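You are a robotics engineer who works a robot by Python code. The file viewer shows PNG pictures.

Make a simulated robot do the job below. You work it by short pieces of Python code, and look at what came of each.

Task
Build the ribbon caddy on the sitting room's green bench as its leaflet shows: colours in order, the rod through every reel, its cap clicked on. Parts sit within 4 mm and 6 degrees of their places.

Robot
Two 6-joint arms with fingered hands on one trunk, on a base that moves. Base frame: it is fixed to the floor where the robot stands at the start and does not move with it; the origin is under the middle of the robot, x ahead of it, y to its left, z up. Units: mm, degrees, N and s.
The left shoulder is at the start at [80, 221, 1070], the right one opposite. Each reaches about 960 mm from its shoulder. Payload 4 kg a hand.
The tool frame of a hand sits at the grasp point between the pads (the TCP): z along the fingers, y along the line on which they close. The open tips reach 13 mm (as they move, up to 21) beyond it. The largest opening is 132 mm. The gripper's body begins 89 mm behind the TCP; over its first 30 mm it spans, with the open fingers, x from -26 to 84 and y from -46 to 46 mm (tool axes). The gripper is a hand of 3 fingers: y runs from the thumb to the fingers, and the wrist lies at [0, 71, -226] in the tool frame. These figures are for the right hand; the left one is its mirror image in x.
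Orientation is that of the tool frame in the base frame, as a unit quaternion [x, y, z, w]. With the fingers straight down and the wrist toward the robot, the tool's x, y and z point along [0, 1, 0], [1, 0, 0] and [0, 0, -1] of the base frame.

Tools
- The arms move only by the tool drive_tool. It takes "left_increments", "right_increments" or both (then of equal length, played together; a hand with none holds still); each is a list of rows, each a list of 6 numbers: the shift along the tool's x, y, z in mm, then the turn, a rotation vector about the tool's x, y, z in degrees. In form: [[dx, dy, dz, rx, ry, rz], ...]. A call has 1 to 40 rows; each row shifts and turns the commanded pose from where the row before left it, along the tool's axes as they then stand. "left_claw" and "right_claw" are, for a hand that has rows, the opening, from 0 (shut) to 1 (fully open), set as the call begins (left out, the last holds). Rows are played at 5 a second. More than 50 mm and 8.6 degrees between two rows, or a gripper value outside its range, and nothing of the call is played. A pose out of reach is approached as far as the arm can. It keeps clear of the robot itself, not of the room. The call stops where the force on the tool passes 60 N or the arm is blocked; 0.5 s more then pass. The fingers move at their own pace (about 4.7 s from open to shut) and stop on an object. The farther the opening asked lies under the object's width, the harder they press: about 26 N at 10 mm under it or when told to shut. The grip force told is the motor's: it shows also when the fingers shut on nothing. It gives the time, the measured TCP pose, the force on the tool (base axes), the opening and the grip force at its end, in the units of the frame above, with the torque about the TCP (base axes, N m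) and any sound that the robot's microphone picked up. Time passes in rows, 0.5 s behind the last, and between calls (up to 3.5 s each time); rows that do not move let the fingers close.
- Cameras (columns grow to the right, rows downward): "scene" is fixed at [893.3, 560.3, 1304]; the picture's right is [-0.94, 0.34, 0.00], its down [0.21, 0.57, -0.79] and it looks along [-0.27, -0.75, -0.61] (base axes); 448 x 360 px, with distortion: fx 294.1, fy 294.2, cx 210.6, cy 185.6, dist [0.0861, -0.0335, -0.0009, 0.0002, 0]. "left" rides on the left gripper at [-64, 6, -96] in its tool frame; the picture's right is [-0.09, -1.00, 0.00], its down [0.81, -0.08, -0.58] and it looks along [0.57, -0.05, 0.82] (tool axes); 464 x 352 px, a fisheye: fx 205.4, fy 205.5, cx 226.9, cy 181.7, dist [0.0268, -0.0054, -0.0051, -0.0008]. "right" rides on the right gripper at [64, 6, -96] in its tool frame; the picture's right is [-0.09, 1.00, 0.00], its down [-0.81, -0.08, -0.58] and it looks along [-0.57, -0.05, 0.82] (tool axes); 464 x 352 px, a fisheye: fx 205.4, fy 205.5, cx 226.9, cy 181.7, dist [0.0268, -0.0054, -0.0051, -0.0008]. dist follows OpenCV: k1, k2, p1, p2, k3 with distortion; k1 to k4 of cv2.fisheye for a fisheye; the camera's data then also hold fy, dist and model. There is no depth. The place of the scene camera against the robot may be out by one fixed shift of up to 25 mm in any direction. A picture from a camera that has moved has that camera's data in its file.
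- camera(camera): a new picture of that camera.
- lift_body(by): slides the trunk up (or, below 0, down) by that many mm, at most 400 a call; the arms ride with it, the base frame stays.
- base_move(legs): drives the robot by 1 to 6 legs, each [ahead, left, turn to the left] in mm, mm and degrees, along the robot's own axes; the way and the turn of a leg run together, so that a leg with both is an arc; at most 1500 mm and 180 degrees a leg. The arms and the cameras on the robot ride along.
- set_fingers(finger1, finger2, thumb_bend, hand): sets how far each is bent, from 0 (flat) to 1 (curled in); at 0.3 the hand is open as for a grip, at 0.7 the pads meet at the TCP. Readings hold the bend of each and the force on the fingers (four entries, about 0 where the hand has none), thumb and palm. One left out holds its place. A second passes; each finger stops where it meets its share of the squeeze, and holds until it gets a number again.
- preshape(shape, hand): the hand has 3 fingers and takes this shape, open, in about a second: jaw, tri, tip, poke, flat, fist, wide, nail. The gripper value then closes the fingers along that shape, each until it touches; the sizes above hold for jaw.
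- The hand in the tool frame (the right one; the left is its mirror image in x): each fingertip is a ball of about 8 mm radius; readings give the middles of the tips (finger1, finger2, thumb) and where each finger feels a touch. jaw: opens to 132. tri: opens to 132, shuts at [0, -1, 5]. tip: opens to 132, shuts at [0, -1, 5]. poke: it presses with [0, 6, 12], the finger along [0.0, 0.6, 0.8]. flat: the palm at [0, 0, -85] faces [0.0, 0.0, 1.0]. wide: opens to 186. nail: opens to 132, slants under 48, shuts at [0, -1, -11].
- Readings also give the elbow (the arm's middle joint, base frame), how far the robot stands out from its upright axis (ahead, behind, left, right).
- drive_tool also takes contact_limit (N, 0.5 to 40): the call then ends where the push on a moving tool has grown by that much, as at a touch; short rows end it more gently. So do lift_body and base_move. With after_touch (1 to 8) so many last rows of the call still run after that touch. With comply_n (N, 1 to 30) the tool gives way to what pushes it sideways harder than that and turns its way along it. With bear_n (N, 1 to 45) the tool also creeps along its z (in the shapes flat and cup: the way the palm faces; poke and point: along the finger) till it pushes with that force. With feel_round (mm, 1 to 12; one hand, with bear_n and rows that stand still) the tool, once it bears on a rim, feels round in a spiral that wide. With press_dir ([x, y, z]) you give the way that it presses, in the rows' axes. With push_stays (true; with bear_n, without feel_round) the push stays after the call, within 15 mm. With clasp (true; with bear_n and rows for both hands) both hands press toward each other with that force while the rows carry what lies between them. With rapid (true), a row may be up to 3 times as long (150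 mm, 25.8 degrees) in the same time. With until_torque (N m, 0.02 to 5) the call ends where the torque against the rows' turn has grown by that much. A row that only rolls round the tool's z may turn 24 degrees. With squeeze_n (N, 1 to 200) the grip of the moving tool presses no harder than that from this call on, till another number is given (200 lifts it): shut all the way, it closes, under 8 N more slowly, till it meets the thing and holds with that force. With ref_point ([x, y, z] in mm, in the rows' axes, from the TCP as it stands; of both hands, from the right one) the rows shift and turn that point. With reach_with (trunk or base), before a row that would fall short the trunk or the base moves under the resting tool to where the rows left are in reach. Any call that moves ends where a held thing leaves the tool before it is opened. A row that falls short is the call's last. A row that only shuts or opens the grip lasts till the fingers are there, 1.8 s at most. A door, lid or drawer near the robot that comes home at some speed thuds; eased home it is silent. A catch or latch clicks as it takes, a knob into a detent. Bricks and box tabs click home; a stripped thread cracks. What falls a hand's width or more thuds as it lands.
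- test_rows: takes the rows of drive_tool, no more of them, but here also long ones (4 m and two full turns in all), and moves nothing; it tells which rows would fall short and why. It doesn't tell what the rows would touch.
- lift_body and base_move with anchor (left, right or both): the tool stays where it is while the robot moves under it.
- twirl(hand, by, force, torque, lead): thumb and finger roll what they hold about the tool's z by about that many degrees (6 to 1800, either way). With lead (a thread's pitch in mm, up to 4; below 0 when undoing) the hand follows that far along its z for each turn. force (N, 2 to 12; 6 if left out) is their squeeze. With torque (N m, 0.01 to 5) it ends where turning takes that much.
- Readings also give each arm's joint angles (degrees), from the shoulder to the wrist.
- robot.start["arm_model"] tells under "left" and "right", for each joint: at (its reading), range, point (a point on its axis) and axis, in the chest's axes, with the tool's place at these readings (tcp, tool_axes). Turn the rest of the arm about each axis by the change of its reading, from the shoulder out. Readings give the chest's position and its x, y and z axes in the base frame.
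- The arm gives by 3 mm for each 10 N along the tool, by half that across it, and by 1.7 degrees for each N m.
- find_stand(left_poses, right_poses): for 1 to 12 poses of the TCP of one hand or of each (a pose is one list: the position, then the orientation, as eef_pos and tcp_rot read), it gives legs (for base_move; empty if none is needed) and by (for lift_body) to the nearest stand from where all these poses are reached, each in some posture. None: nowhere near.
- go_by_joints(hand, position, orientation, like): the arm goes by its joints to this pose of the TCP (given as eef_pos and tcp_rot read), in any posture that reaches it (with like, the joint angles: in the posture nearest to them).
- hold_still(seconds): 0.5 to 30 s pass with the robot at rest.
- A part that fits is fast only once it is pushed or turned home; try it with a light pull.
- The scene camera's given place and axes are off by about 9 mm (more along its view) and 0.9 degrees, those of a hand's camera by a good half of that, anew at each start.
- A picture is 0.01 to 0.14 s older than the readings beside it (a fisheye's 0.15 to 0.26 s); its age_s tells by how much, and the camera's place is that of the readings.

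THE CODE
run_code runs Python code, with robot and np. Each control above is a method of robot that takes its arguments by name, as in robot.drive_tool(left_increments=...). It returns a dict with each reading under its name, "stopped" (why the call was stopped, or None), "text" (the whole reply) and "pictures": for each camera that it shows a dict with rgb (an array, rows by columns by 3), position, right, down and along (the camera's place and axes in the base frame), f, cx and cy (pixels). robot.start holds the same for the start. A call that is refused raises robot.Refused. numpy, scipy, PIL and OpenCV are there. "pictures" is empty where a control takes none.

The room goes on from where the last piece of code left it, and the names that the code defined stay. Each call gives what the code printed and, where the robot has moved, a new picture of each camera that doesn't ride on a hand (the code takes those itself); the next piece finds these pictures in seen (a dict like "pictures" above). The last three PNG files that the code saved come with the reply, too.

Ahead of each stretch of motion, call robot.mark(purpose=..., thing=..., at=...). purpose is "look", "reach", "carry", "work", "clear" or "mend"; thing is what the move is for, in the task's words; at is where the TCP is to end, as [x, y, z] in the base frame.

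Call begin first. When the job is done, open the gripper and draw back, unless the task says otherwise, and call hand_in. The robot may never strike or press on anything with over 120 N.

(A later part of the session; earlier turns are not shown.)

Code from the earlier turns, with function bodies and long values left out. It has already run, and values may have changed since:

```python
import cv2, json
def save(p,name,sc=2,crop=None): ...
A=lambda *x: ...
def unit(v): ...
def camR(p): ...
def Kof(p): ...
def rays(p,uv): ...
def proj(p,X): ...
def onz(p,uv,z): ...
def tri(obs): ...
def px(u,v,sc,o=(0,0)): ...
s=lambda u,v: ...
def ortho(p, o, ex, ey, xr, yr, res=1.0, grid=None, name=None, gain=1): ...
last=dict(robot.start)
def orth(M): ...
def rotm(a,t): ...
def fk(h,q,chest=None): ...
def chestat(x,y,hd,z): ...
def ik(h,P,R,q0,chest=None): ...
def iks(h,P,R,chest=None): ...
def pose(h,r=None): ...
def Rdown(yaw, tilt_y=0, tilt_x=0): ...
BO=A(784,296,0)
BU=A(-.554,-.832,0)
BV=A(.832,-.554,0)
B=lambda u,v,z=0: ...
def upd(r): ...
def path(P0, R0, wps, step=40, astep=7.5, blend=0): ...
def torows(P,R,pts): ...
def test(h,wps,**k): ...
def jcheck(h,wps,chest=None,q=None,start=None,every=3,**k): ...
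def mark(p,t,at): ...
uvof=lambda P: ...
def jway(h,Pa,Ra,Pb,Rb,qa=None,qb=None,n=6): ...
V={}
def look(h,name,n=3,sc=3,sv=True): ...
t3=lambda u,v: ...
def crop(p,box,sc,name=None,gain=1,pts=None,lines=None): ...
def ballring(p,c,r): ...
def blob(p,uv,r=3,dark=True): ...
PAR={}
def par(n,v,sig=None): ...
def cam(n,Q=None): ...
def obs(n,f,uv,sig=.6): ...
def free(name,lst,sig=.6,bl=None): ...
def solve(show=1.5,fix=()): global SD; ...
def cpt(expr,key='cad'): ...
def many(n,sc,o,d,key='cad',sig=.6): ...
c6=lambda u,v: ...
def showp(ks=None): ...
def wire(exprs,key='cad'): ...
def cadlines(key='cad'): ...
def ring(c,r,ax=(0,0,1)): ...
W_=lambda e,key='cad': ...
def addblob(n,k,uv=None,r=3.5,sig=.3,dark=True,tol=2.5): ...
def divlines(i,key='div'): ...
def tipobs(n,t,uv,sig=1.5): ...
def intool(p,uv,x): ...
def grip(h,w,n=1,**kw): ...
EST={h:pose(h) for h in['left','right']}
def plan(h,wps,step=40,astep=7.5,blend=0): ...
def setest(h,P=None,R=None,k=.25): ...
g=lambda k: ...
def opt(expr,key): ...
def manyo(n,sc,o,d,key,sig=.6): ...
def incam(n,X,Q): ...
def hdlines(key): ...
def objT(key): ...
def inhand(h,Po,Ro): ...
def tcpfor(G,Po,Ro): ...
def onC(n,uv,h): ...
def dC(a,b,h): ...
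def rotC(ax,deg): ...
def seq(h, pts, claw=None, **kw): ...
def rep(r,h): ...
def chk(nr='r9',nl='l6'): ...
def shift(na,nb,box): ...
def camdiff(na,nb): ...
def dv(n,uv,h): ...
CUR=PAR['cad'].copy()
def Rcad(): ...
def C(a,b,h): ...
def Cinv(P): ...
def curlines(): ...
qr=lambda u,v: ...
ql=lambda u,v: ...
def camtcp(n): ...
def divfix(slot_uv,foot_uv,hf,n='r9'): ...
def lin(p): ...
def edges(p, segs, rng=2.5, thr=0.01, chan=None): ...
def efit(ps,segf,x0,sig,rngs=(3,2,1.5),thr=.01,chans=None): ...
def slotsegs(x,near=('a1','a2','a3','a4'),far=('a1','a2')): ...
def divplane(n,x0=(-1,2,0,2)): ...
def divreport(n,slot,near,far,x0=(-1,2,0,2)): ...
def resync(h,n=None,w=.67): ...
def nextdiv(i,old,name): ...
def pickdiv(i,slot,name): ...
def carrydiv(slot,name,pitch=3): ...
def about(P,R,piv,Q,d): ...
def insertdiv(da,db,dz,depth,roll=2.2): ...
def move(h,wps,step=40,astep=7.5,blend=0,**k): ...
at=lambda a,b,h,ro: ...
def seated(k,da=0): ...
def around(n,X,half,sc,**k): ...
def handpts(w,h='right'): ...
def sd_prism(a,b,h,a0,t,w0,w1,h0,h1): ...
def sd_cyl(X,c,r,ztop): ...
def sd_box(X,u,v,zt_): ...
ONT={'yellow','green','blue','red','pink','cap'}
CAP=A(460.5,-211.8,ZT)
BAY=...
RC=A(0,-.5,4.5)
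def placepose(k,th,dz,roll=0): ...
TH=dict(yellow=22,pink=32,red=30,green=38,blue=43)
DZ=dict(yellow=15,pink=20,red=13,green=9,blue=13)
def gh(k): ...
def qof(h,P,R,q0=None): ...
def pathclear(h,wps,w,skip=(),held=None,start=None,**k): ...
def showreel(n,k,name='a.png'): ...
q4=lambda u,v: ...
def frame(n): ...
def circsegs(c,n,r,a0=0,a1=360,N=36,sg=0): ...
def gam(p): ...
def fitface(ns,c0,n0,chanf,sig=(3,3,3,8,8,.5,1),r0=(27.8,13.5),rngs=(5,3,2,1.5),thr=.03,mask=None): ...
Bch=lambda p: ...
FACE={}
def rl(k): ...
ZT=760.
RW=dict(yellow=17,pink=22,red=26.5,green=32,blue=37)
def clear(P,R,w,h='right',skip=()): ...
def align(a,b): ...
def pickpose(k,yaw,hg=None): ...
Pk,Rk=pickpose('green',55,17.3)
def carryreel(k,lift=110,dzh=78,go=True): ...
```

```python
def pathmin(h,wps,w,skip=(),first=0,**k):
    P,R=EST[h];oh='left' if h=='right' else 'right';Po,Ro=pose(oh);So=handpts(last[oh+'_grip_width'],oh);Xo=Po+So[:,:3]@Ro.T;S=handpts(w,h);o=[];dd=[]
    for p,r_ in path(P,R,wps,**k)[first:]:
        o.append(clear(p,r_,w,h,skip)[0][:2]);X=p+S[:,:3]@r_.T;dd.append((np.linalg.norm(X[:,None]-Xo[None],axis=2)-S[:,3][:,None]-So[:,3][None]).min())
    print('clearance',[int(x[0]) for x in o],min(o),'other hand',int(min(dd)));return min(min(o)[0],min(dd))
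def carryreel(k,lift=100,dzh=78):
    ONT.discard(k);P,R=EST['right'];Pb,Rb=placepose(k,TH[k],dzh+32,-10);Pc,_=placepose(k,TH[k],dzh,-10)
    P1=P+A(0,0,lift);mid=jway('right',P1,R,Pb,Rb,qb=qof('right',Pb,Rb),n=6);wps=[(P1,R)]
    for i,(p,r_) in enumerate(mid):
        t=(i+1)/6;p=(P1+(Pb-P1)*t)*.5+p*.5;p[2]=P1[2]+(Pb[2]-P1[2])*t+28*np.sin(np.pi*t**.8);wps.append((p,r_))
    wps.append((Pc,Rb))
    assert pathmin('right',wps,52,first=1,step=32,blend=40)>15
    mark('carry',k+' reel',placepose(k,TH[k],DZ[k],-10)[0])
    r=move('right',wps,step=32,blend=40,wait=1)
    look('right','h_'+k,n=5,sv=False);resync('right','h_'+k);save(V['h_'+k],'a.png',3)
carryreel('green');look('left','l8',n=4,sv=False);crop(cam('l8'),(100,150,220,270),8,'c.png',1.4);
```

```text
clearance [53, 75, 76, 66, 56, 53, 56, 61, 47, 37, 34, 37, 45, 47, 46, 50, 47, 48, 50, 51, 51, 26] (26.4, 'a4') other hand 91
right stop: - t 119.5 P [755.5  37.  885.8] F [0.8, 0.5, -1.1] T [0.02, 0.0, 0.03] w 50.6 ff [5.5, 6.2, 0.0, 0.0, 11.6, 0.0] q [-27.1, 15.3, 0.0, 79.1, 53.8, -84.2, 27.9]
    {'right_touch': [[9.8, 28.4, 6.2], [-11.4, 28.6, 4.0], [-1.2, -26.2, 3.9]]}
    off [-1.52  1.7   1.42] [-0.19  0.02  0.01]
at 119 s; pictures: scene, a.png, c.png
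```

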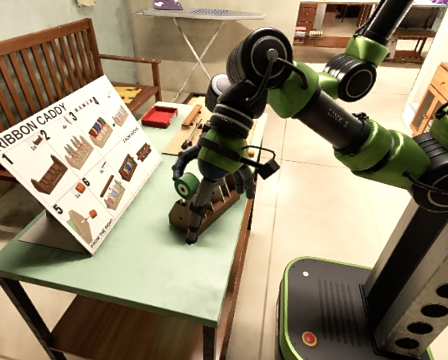

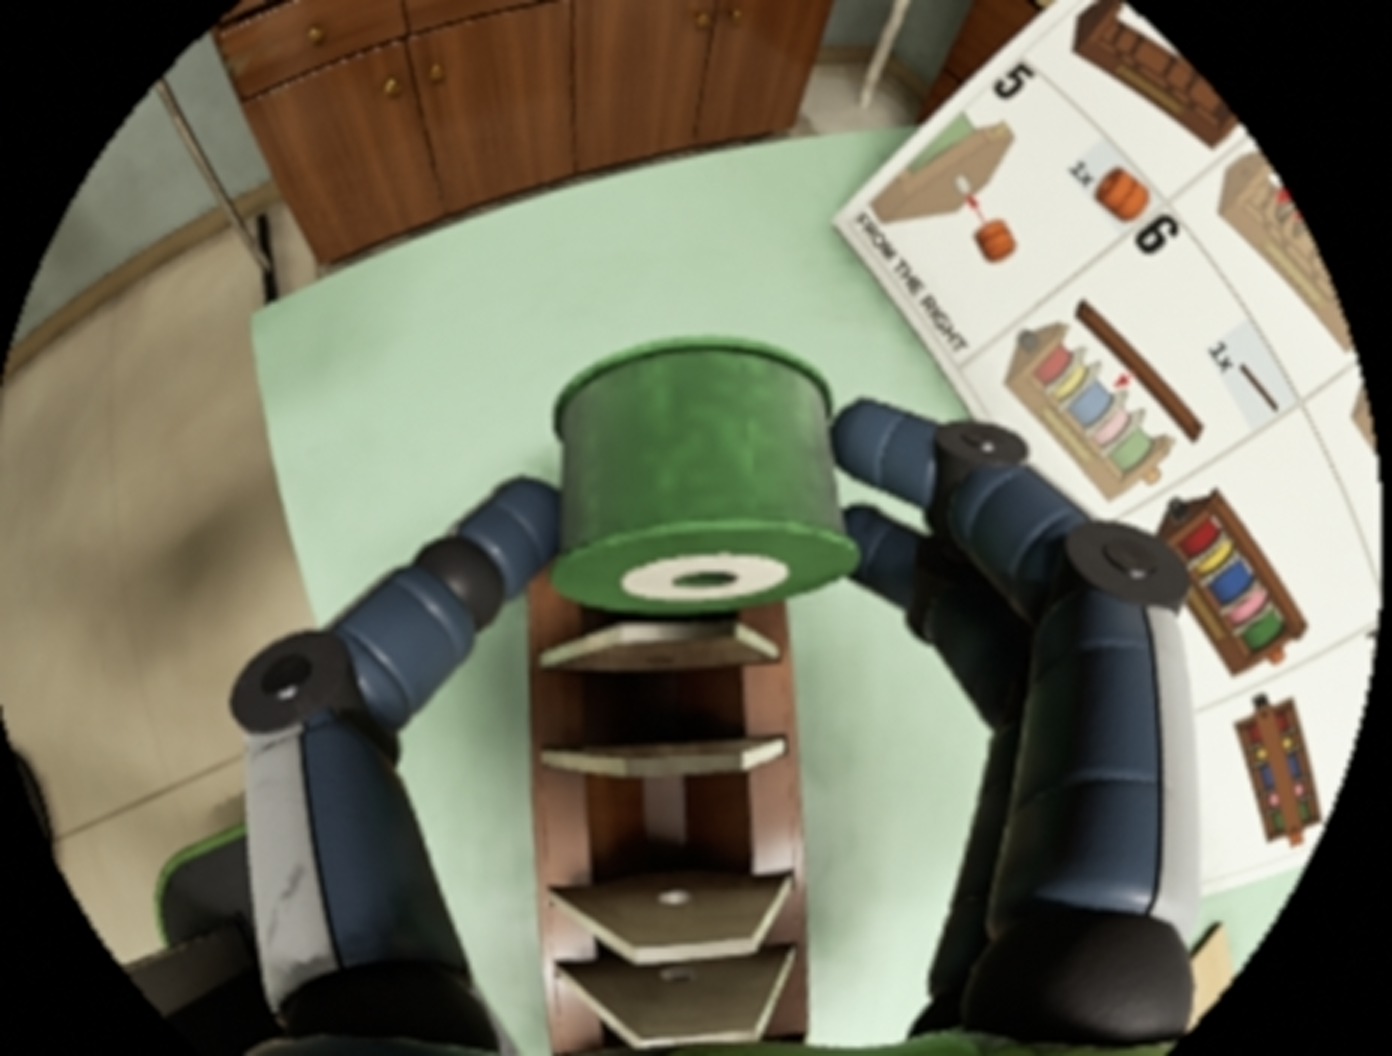

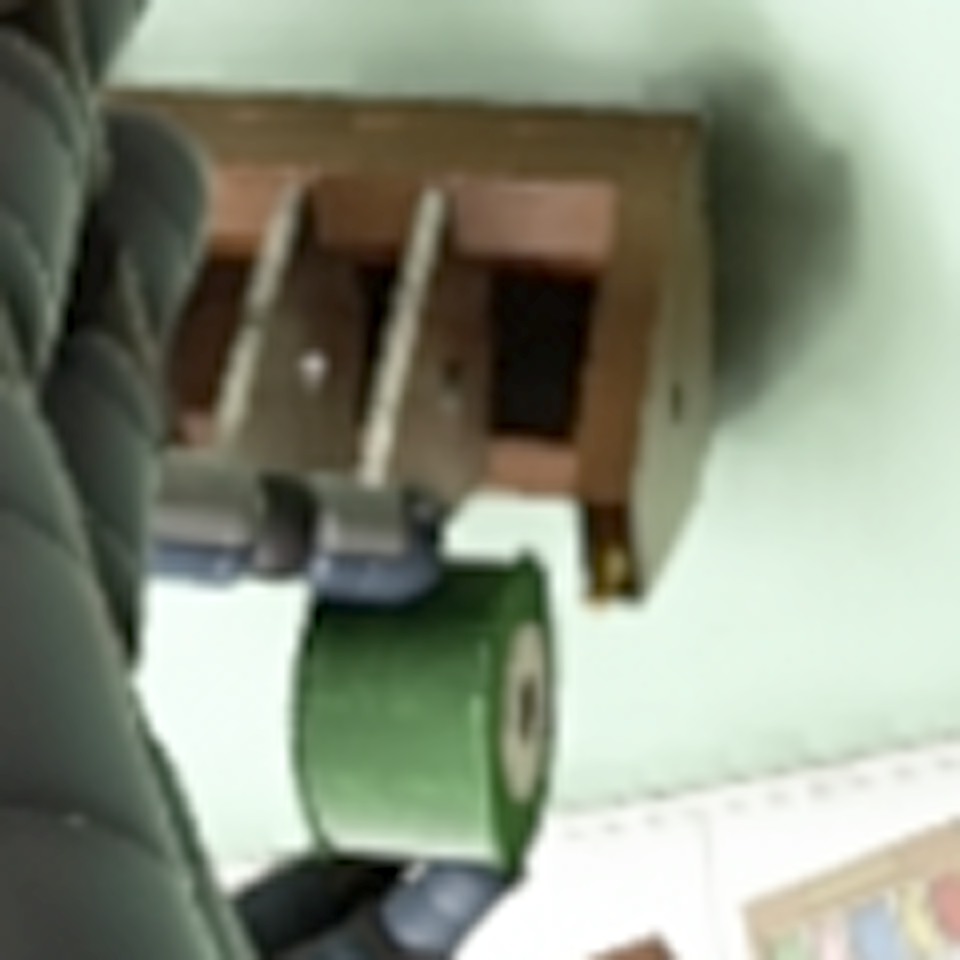

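```python
def edges(p,segs,rng=2.5,thr=.01,chan=None):
    I=lin(p).mean(2) if chan is None else chan;out=[]
    ts=np.arange(-rng-.5,rng+.51,.125)
    for k,(X0,X1,n,ins,sg) in enumerate(segs):
        for t in np.linspace(0,1,n):
            X=X0+(X1-X0)*t;u=proj(p,[X,X+unit(X1-X0)*.2,X+A(ins)*.2]);d=unit(u[1]-u[0]);nr=A(-d[1],d[0])
            if nr@(u[2]-u[0])<0: nr=-nr
            pr=0
            for o in(-.7,0,.7):
                q_=(u[0]+o*d+ts[:,None]*nr).astype(np.float32);pr=pr+cv2.remap(I,q_[:,0][None],q_[:,1][None],cv2.INTER_CUBIC)[0]/3
            gr=(pr[8:]-pr[:-8])
            gr=np.linalg.norm(gr,axis=1) if gr.ndim==2 else (gr*sg if sg else np.abs(gr));i=gr.argmax()
            if gr[i]<thr or i in(0,len(gr)-1): continue
            lo=i;hi=i
            while lo>0 and gr[lo-1]>gr[i]*.6: lo-=1
            while hi<len(gr)-1 and gr[hi+1]>gr[i]*.6: hi+=1
            w=gr[lo:hi+1]-gr[i]*.6;s0=(w*ts[4:-4][lo:hi+1]).sum()/w.sum()
            out.append((k,t,u[0]+s0*nr,nr))
    return out
def arc(c,n,up,r,a0,a1,N):
    n=unit(n);e1=unit(up-n*(up@n));e2=np.cross(n,e1);S=[]
    for t in np.radians(np.linspace(a0,a1,N)):
        d=np.cos(t)*e1+np.sin(t)*e2;S.append((c+r*d,c+r*d+np.cross(n,d)*.1,1,-d,0))
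    return S
def fitheld(k,n,holeuv):
    p=cam(n);P=camtcp(n);R=p['R'];th=np.radians(TH[k]);n0=R@A(np.sin(th),0,np.cos(th));c0=P+R@RC-n0*(RW[k]-gh(k))
    d=rays(p,holeuv)[0];c0=p['position']+d*((c0-p['position'])@d);up=unit(p['position']-c0);e1,e2,_=frame(n0)
    nn=lambda x:unit(n0+np.radians(x[3])*e1+np.radians(x[4])*e2)
    def f(x):
        c=c0+x[:3];m=nn(x)
        return arc(c,m,up,27.8,95,265,24)+arc(c-m*.2,m,up,15.1,0,350,30)+arc(c+m*x[5],m,up,27.8,-70,70,24)+arc(c+m*1.5,m,up,27.8,-65,65,14)
    x,e,E=efit([p],[f],[0,0,0,0,0,RW[k]],[4,4,4,6,6,1],(5,3,2,1.5),.04,[gam(p)])
    c=c0+x[:3];m=nn(x);cc=c+m*x[5]/2;mc=m@Rcad()
    print('centre',Cinv(cc),'bay',BAY[k],'yaw',np.degrees(mc[1]),'pitch',np.degrees(mc[2]),'W',x[5],'rms',e)
    def fd(x,ks):
        S=[]
        for kk in ks:
            for sg in(1,-1): S.append((C(g(kk)+x[0]+sg*2,x[1]-10,86.5),C(g(kk)+x[0]+sg*2,x[1]+10,86.5),8,dC(-sg,0,0),0))
        return S
    crop(p,(160,95,305,352),5,'a.png',1.3,lines=[ring(c,27.8,m),ring(c,15.1,m),ring(c+m*x[5],27.8,m)]+sum([seated(kk) for kk in['a1','a2','a3','a4']],[])+curlines()[1:4:2])
    return cc,m
cc,m=fitheld('green','h_green',t3(705,578))
crop(cam('l8'),(100,150,220,270),7,'c.png',1.4,lines=[ring(cc+m*16,27.8,m),ring(cc-m*16,27.8,m)]+curlines()[:2]+seated('a4'));
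```

```text
centre [ 69.09  -1.89 123.23] bay 69.02603090368157 yaw 0.24437441634809812 pitch -1.212023358816535 W 31.451872956148165 rms 0.32900286719211086
at 119 s; pictures: a.png, c.png
```

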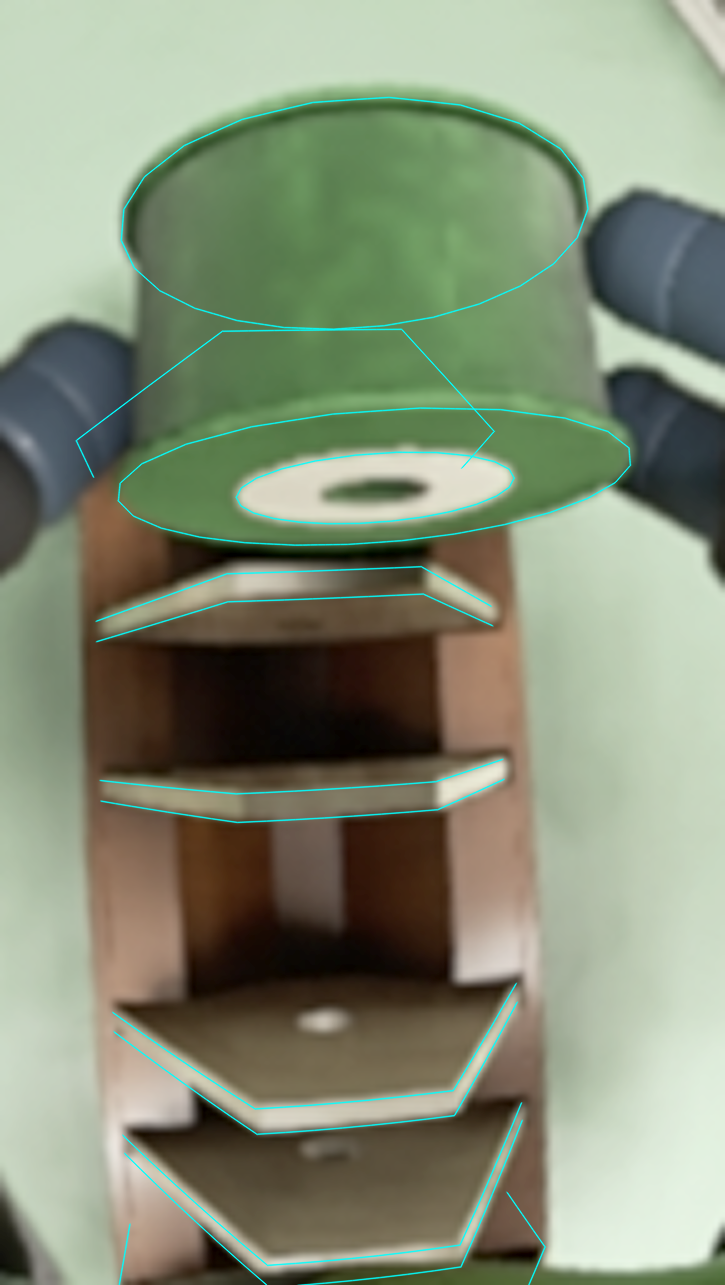

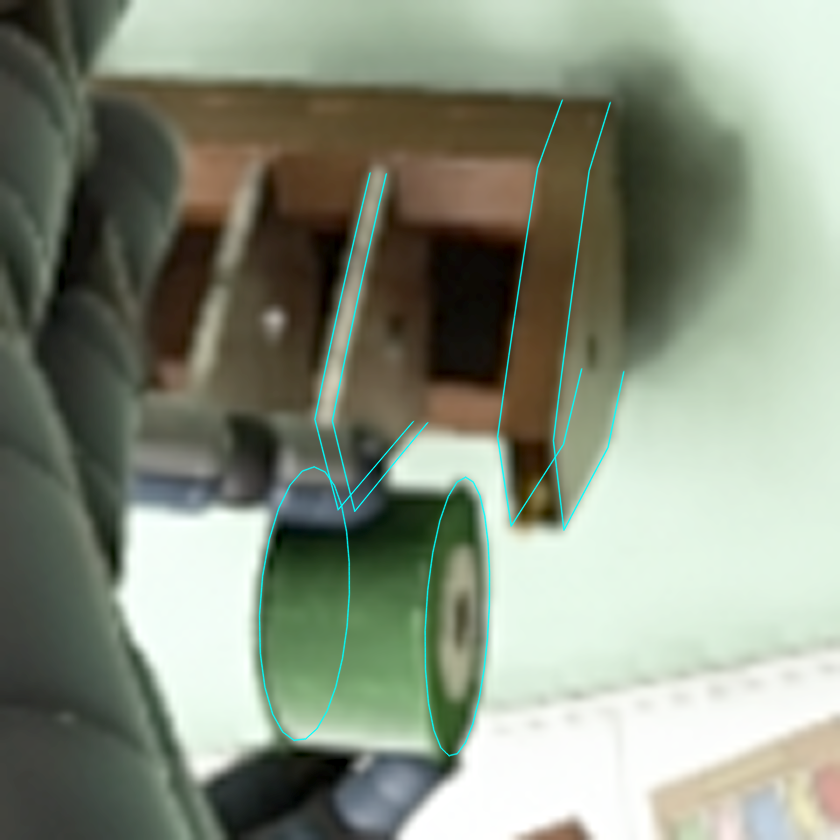

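```python
def lowerreel(k,cc,m,dz,da=0,db=0):
    P,R=EST['right'];Q=align(m,dC(1,0,0));c=Cinv(cc);ta=BAY[k]+da
    w1=about(P,R,cc,Q,C(ta,db,c[2]-4)-cc);w2=about(P,R,cc,Q,C(ta,db,43.8+dz)-cc)
    print(clear(*w2,52)[:3],clear(*w2,66)[:3])
    pts=[about(P,R,cc,Q,C(ta,db,c[2]-1)-cc),w1]+path(*w1,[w2],step=5)
    r=seq('right',pts,contact_limit=3)
    print('reel above seat by',dz+EST['right'][0][2]-w2[0][2])
    look('right','d_'+k,n=3,sv=False);crop(cam('d_'+k),(70,60,400,352),4,'a.png',1.3)
lowerreel('green',cc,m,5,-.2)
```

```text
[(-2.1, 'a2', 83), (-1.9, 'a4', 27), (4.2, 'base', 48)] [(-2.1, 'a2', 83), (3.1, 'a4', 26), (3.1, 'base', 48)]
right stop: stopped in row 17 (right hand): the force on the tool changed by as much as was asked; the t 123.8 P [758.   38.4 810.5] F [-1.1, -0.6, 0.9] T [0.04, 0.0, -0.07] w 50.6 ff [5.7, 6.3, 0.1, 0.0, 12.4, 0.0] q [-27.2, 17.3, 0.0, 62.8, 56.8, -75.4, 15.1]
    {'right_touch': [[10.7, 28.1, 6.8], [-11.3, 27.7, 3.6], [-0.5, -26.9, 4.6]]}
reel above seat by 4.455696940339067
at 124 s; pictures: scene, a.png
```

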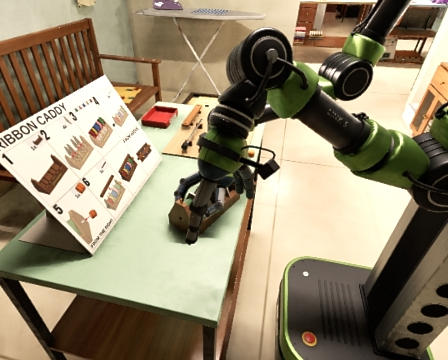

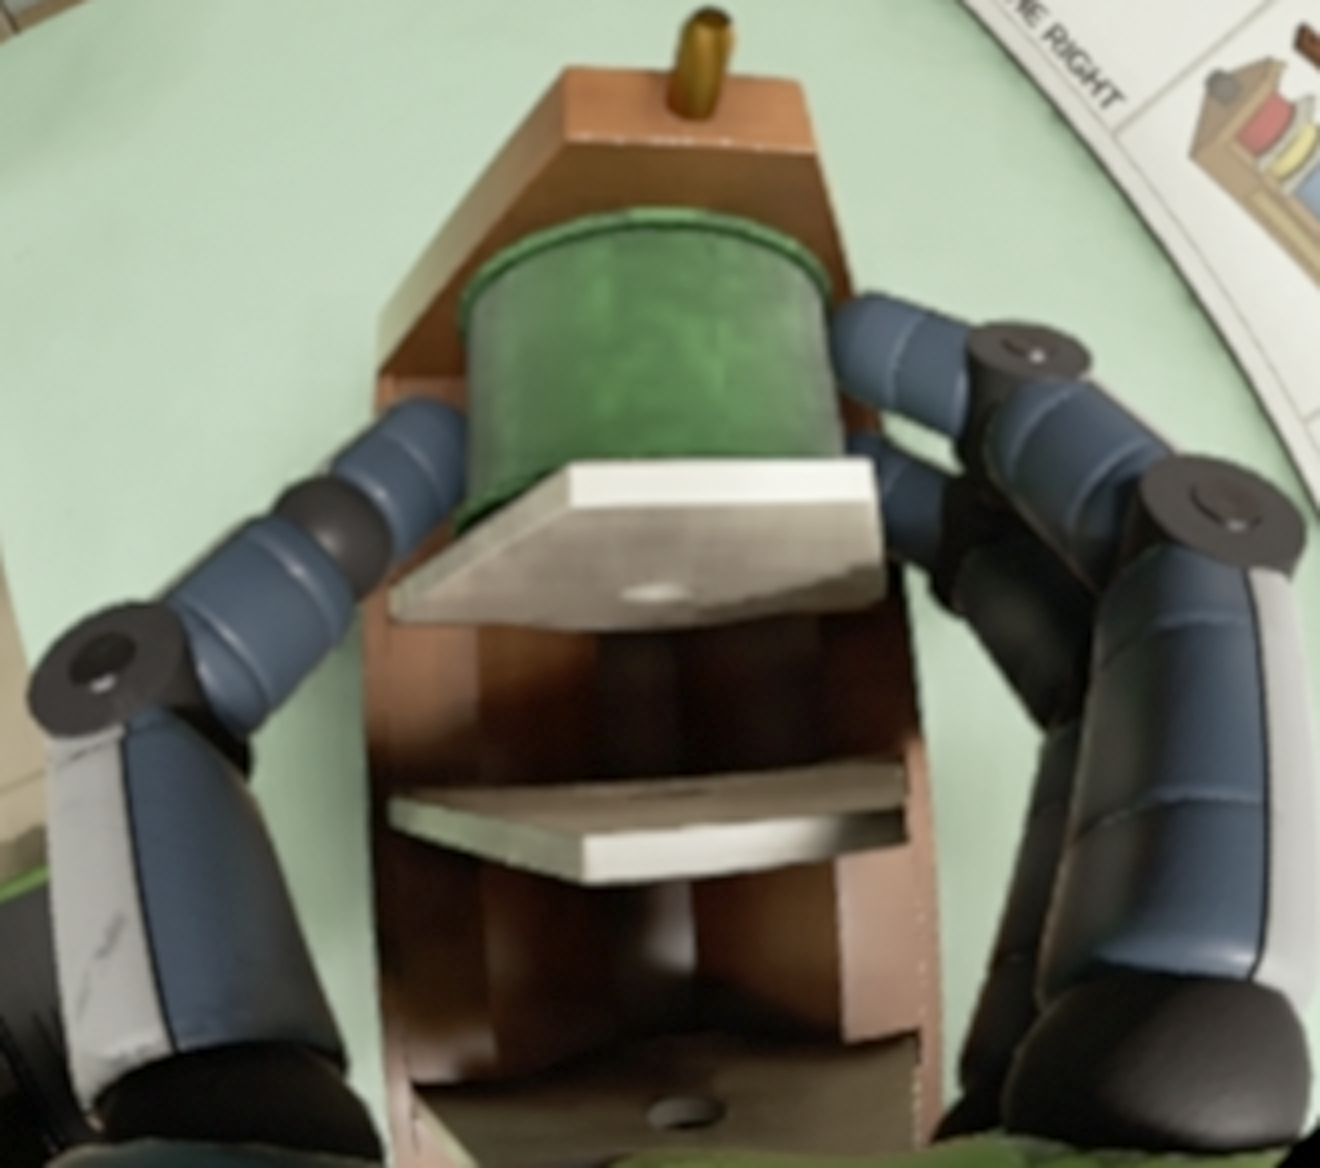

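```python
def releasereel(k):
    P,R=EST['right'];mark('clear',k+' reel',P+A(0,0,70))
    seq('right',[(P+A(0,0,z),None) for z in (.3,1,3,10,25,48,72)],claw=68/132)
    look('right','u_'+k,n=3,sv=False);resync('right','u_'+k)
    crop(cam('u_'+k),(150,110,310,340),5,'b.png',1.3,lines=[ring(C(BAY[k]+s_*RW[k]/2,0,43.8),27.8,dC(1,0,0)) for s_ in(-1,1)]+sum([seated(kk) for kk in['a1','a2','a3','a4']],[]))
releasereel('green')
TH['yellow']=20
for yaw in(100,115,130,145):
    P,R=pickpose('yellow',yaw,9.5);q,e=ik('right',P,R,[-10,0,0,90,0,-50,-140]);print(yaw,q.round(),round(e),clear(P,R,68,skip=('yellow',))[:3],clear(P,R,52,skip=('yellow',))[:2])
```

```text
right stop: - t 126.5 P [756.9  38.4 881.4] F [-0.4, 0.7, 0.0] T [0.01, 0.0, 0.03] w 67.7 ff [0.0, 0.0, 0.0, 0.1, 0.0, 0.1] q [-27.3, 15.2, 0.0, 77.8, 54.6, -82.6, 26.1]
100 [-22.   3.   0.  86. -43. -64. -96.] 0 [(-2.8, 'table', 0), (2.0, 'mat', 48), (13.5, 'stands', 51)] [(-1.9, 'table', 0), (1.5, 'mat', 48)]
115 [ -18.    2.    0.   88.  -32.  -55. -115.] 0 [(-1.3, 'table', 0), (2.6, 'mat', 48), (21.0, 'stands', 52)] [(-0.6, 'table', 0), (4.8, 'mat', 48)]
130 [ -14.    3.    0.   88.  -17.  -49. -138.] 0 [(0.4, 'table', 0), (9.6, 'mat', 48), (26.7, 'rod', 58)] [(0.8, 'table', 0), (11.5, 'mat', 48)]
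145 [ -11.    5.    0.   86.    0.  -49. -163.] 0 [(2.1, 'table', 0), (9.4, 'mat', 1), (28.4, 'rod', 59)] [(2.2, 'table', 0), (9.3, 'mat', 1)]
at 127 s; pictures: scene, b.png
```

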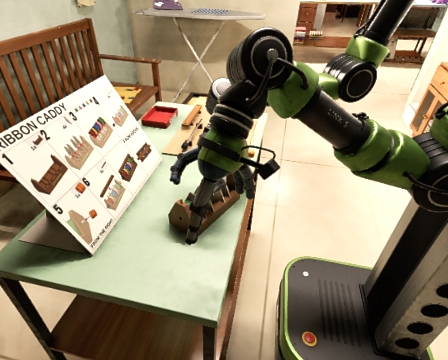

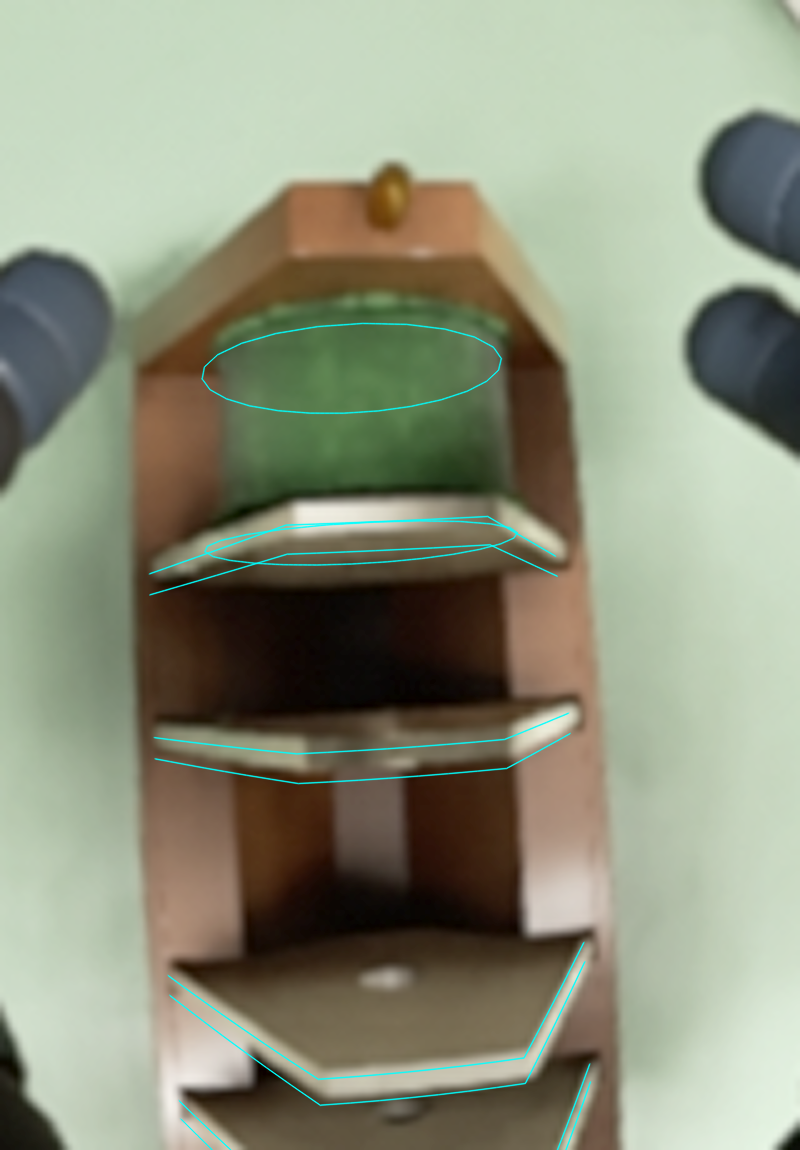

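```python
def cadsegs(x,walls=(1,),arange=(-85,85),divs=()):
    Rm=Rcad()@rotm(A(0,0,1),np.radians(x[2]));o=C(x[0],x[1],x[3]);f=lambda a,b,h:o+Rm@A(a,b,h);S=[];L=g('L');T=g('T');Wd=g('W');Wt=g('Wt');Hw=g('Hw');Hs=g('Hs')
    for sb in(1,-1):
        S.append((f(arange[0],sb*Wd,Hs),f(arange[1],sb*Wd,Hs),24,Rm@A(0,-sb,0),0))
        for s_ in walls:
            S.append((f(s_*L,sb*(Wd-3),Hs+5.7),f(s_*L,sb*(Wt+2),Hw-3.8),10,Rm@A(0,-sb,0),0))
            S.append((f(s_*(L-2),sb*Wt,Hw),f(s_*(L-T+2),sb*Wt,Hw),4,Rm@A(0,-sb,0),0))
            for a in(L,L-T): S.append((f(s_*a,sb*5,Hw),f(s_*a,sb*12,Hw),5,Rm@A(1,0,0),0))
    return S
def fitcaddy(n,apply=.8,**k):
    global CUR
    p=cam(n);x,e,E=efit([p],[lambda x:cadsegs(x,**k)],[0,0,0,0],[4,4,2,.7],(5,3,2),.04,[gam(p)]);print('caddy shift',x,e,len(E[0]))
    CUR=CUR+apply*np.r_[dC(x[0],x[1],0)[:2],x[2]]
def divtops(n,ks=('a1','a2','a3','a4')):
    p=cam(n);out={}
    for kk in ks:
        ts=np.arange(-9,9.01,.1);X=A([[C(g(kk)+t,b,86.5) for t in ts] for b in(-10,-6,-2,2,6,10)]);uv=proj(p,X.reshape(-1,3)).reshape(6,-1,2).astype(np.float32)
        I=cv2.remap(gam(p),uv[...,0],uv[...,1],cv2.INTER_CUBIC).mean(0);gr=np.linalg.norm(I[6:]-I[:-6],axis=1);t2=ts[3:-3];sc=np.sqrt(gr[40:]*gr[:-40]);out[kk]=round(float(t2[20:-20][sc.argmax()]),1)
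    return out
fitcaddy('u_green',arange=(-60,85));print(CUR,divtops('u_green'))
def gopick(k,yaw,hg=None,up=35):
    Pk,Rk=pickpose(k,yaw,hg);P,R=EST['right'];Pb=Pk+A(0,0,115)
    mid=jway('right',P,R,Pb,Rk,qb=qof('right',Pb,Rk),n=6);wps=[]
    for i,(p,r_) in enumerate(mid):
        t=(i+1)/6;p=(P+(Pb-P)*t)*.5+p*.5;p[2]=P[2]+(Pb[2]-P[2])*t+38*np.sin(np.pi*t**.8);wps.append((p,r_))
    wps.append((Pk+A(0,0,up),Rk))
    assert pathmin('right',wps,70,step=36,astep=8.3,blend=40)>12
    mark('reach',k+' reel',Pk);r=move('right',wps,step=36,astep=8.3,blend=40,claw=70/132,wait=1)
    look('right','k_'+k,n=4,sv=False);resync('right','k_'+k);showreel('k_'+k,k)
gopick('yellow',138,9.5)
```

```text
caddy shift [ 1.06 -1.15 -0.25  3.76] 0.27297143944790214 94
[702.58   0.46  31.61] {'a1': 6.0, 'a2': 0.2, 'a3': 0.9, 'a4': 2.0}
clearance [27, 21, 22, 24, 26, 24, 24, 23, 23, 30, 38, 46, 54, 63, 71, 79, 75, 67, 63, 60, 63, 71, 82, 94, 79, 50, 17] (17.9, 'yellow') other hand 105
right stop: - t 132.5 P [ 614.8 -203.4  812.6] F [0.4, 0.0, 0.2] T [-0.03, 0.0, 0.0] w 69.1 ff [0.1, 0.1, 0.0, 0.0, 0.0, 0.1] q [-12.6, 2.9, 0.0, 94.2, -7.4, -54.7, -152.2]
    off [-0.81  1.35  0.34] [ 0.2   0.13 -0.23]
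at 133 s; pictures: scene, a.png
```

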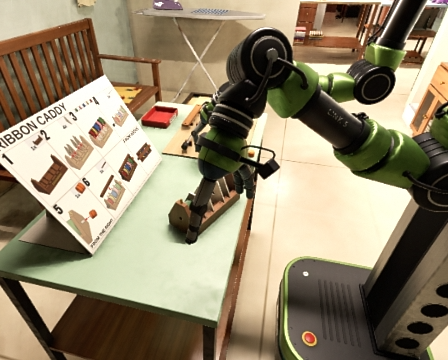

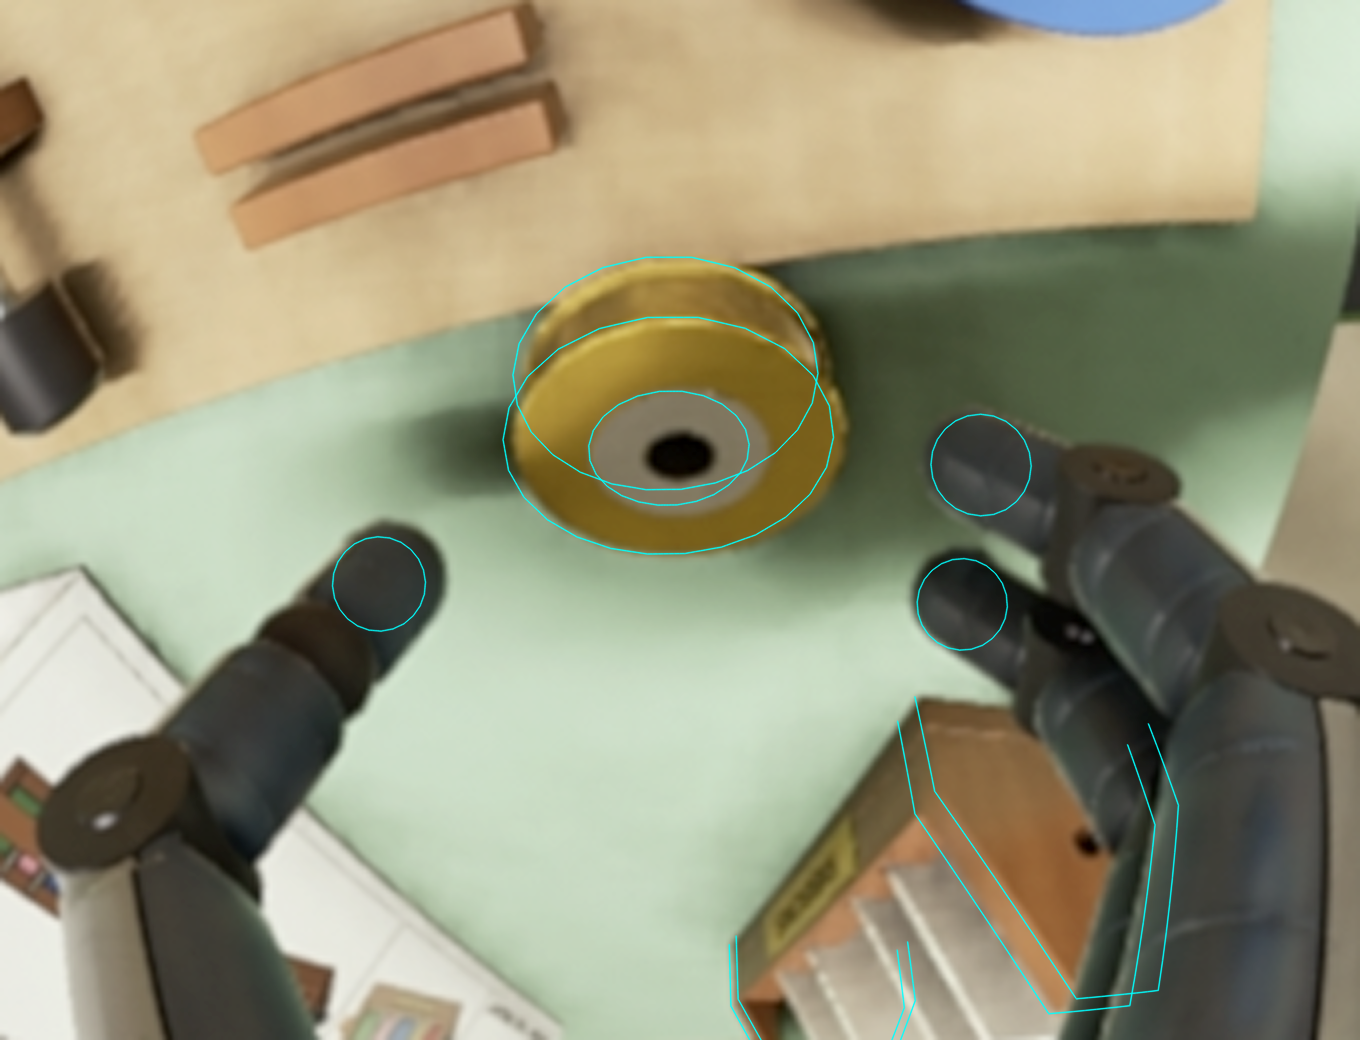

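```python
obs('k_yellow','yellow',q4(680,455),.4)
solve(show=2.2);showp(['cam_right','zt','yellow','blue','cad']);print(PAR['v_k_yellow'])
FACE['yellow']=fitface(['k_yellow','k_green','g1','g2','r3'],PAR['yellow'],FACE['yellow'][1],gam,r0=(27.8,15.1),rngs=(3,2,1.5),thr=.04);print(FACE['yellow'])
def reelhere(k,n):
    # horizontal offset of the reel as this picture shows it
    c,nn_=FACE[k][:2];p=cam(n);f=lambda x:circsegs(c+A(x[0],x[1],x[2]),nn_,27.8,N=40)+circsegs(c+A(x[0],x[1],x[2]),nn_,15.1,N=30)
    x,e,E=efit([p],[f],[0,0,0],[4,4,.15],(5,3,2),.04,[gam(p)]);print('seen offset',x,e);return x
dx=reelhere('yellow','k_yellow');print(EST['right'][0]-camtcp('k_yellow'))
```

```text
rms 0.5687079161632941
r4 tip [ 2.07 -0.97]
r4 tip [2.33 0.4 ]
cam_right [-2.01  1.57  3.15 -0.4   0.33 -0.3 ] [0.37 0.77 0.84 0.08 0.07 0.07]
zt [760.04] [1.19]
yellow [ 616.54 -203.06  781.13] [0.35 0.36 1.04]
blue [ 515.69 -246.57  804.82] [0.51 0.41 1.1 ]
cad [699.06   0.14  31.89] [0.51 0.53 0.1 ]
[ 0.25 -0.66 -0.21 -0.01 -0.   -0.01]
(array([ 616.88, -203.  ,  780.68]), array([0.09, 0.12, 0.99]), array([27.89, 15.08]), np.float64(0.27902589672925776))
seen offset [ 0.09  0.37 -0.17] 0.3672734938478032
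[ 0.95  0.69 -0.25]
at 133 s; pictures: none, as the robot has not moved
```

```python
def takereel(k,yaw,hg=None,dx=(0,0,0),sq=12):
    Pk,Rk=pickpose(k,yaw,hg);Pk=Pk+A(dx[0],dx[1],0)-Rk[:,1]*1.5
    print(clear(Pk,Rk,68,skip=(k,))[:2])
    r=move('right',[(Pk+A(0,0,12),Rk),(Pk,Rk)],step=9,astep=3.5,claw=66/132)
    r=grip('right',0,1,squeeze_n=sq)
    look('right','g_'+k,n=4,sv=False);showreel('g_'+k,k,'b.png');return r
r=takereel('yellow',138,8.8)
```

```text
[(1.4, 'table', 0), (14.4, 'mat', 48)]
right stop: - t 133.8 P [ 617.3 -206.4  778. ] F [-0.3, -0.3, 0.4] T [0.01, 0.03, -0.01] w 65.2 ff [0.8, 0.0, 0.0, 0.1, 0.1, 0.1] q [-12.5, 3.7, 0.0, 87.6, -7.8, -49.5, -151.4]
    {'right_touch': [[15.9, 42.2, 14.3], None, None]}
    off [ 1.04 -1.11  1.  ] [ 0.1   0.11 -0.04]
right stop: - t 135.2 P [ 617.1 -206.3  777.7] F [-0.08, 0.24, 1.0] T [0.02, 0.03, 0.01] w 50.2 ff [5.3, 5.8, 0.0, 0.1, 10.3, 0.1] q [-12.5, 3.7, 0.0, 87.6, -7.8, -49.6, -151.4]
    {'right_touch': [[10.8, 28.3, 6.0], [-11.2, 27.8, 5.2], [-1.0, -26.2, 4.7]]}
[[12.4, 33.3, 5.5], [-12.3, 33.6, 5.6], [0.4, -33.0, 3.7]] [0.55, 0.55, 0.55]
at 135 s; pictures: scene, b.png
```

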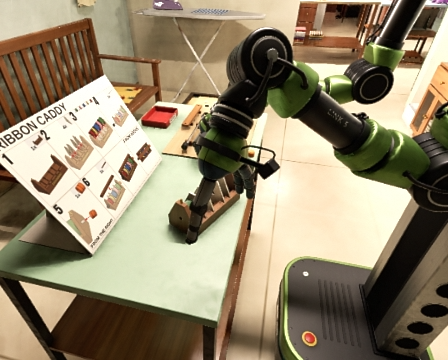

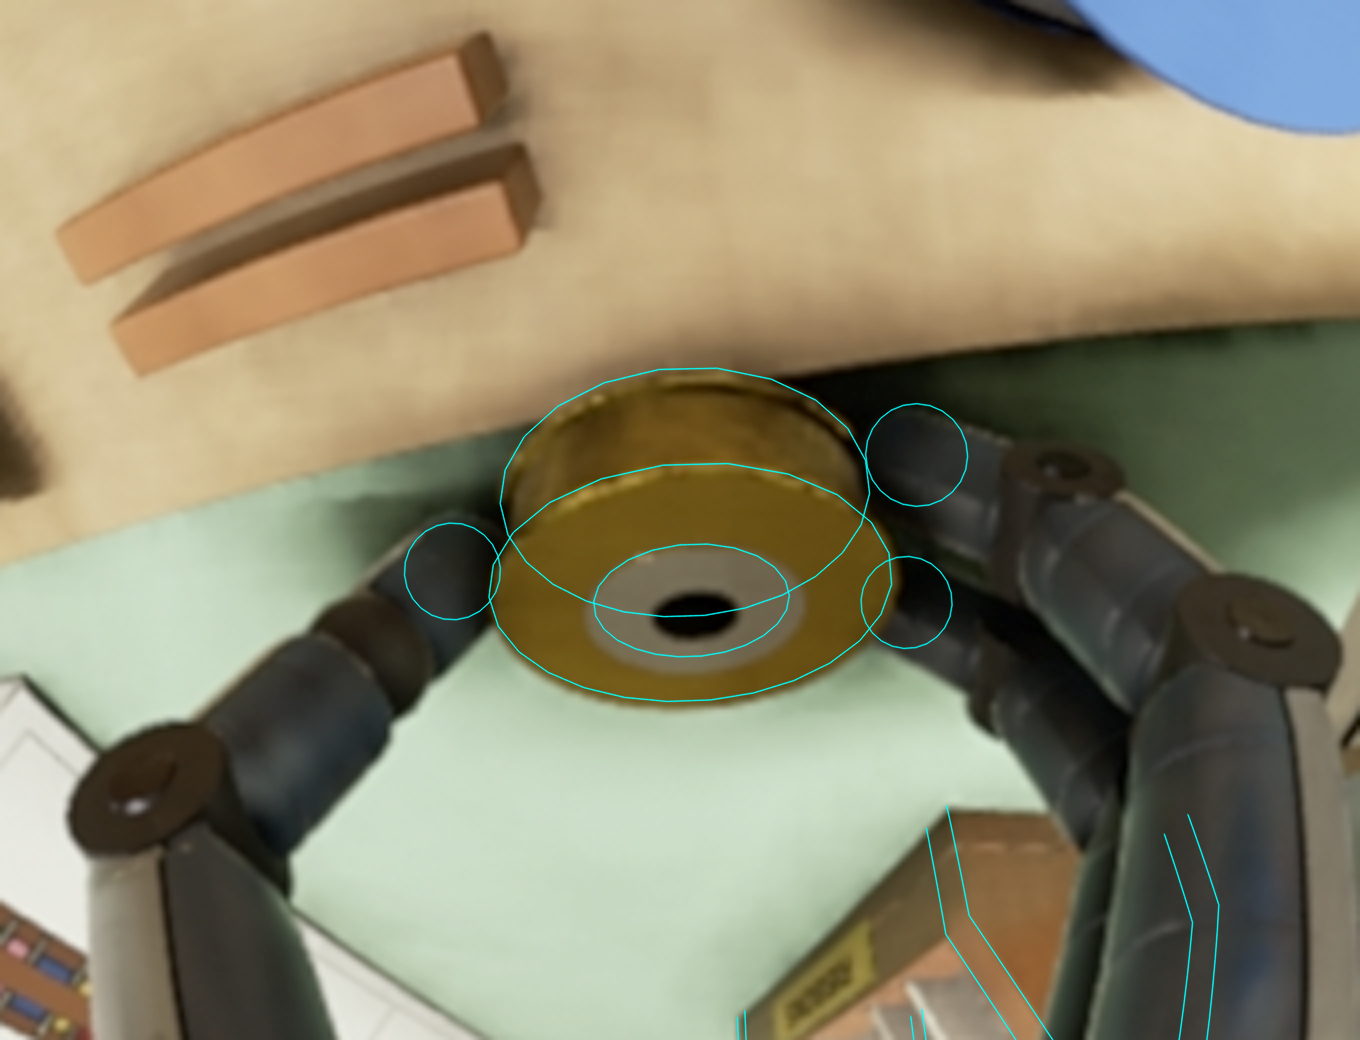

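```python
HG=dict(yellow=9.3,green=17.3)
def gh(k): return HG.get(k,max(RW[k]/2,9.3+12*np.sin(np.radians(TH[k]))))
carryreel('yellow')
cc,m=fitheld('yellow','h_yellow',q4(695,614));save(V['h_yellow'],'b.png',3)
```

```text
clearance [54, 72, 87, 90, 82, 75, 70, 66, 68, 68, 69, 70, 64, 57, 50, 44, 39, 32, 26, 23, 18, 17, 19, 23, 30, 38, 47, 51, 50, 24] (17.2, 'pin-1') other hand 161
right stop: - t 142.0 P [666.1 -21.4 884.4] F [0.7, -0.5, -0.5] T [-0.01, -0.01, 0.01] w 49.8 ff [4.7, 6.1, 0.0, 0.0, 10.7, 0.0] q [-12.6, 1.4, 0.0, 85.8, 68.5, -89.9, 2.0]
    {'right_touch': [[9.5, 27.2, 5.1], [-11.0, 28.2, 5.0], [-1.1, -26.3, 3.8]]}
    off [2.   2.09 0.96] [ 0.08 -0.08  0.13]
centre [-41.06  -1.95 118.81] bay -41.10006111750969 yaw 1.0349427757227827 pitch -0.5347950707239779 W 15.786860827554825 rms 0.2040506468672963
at 142 s; pictures: scene, a.png, b.png
```

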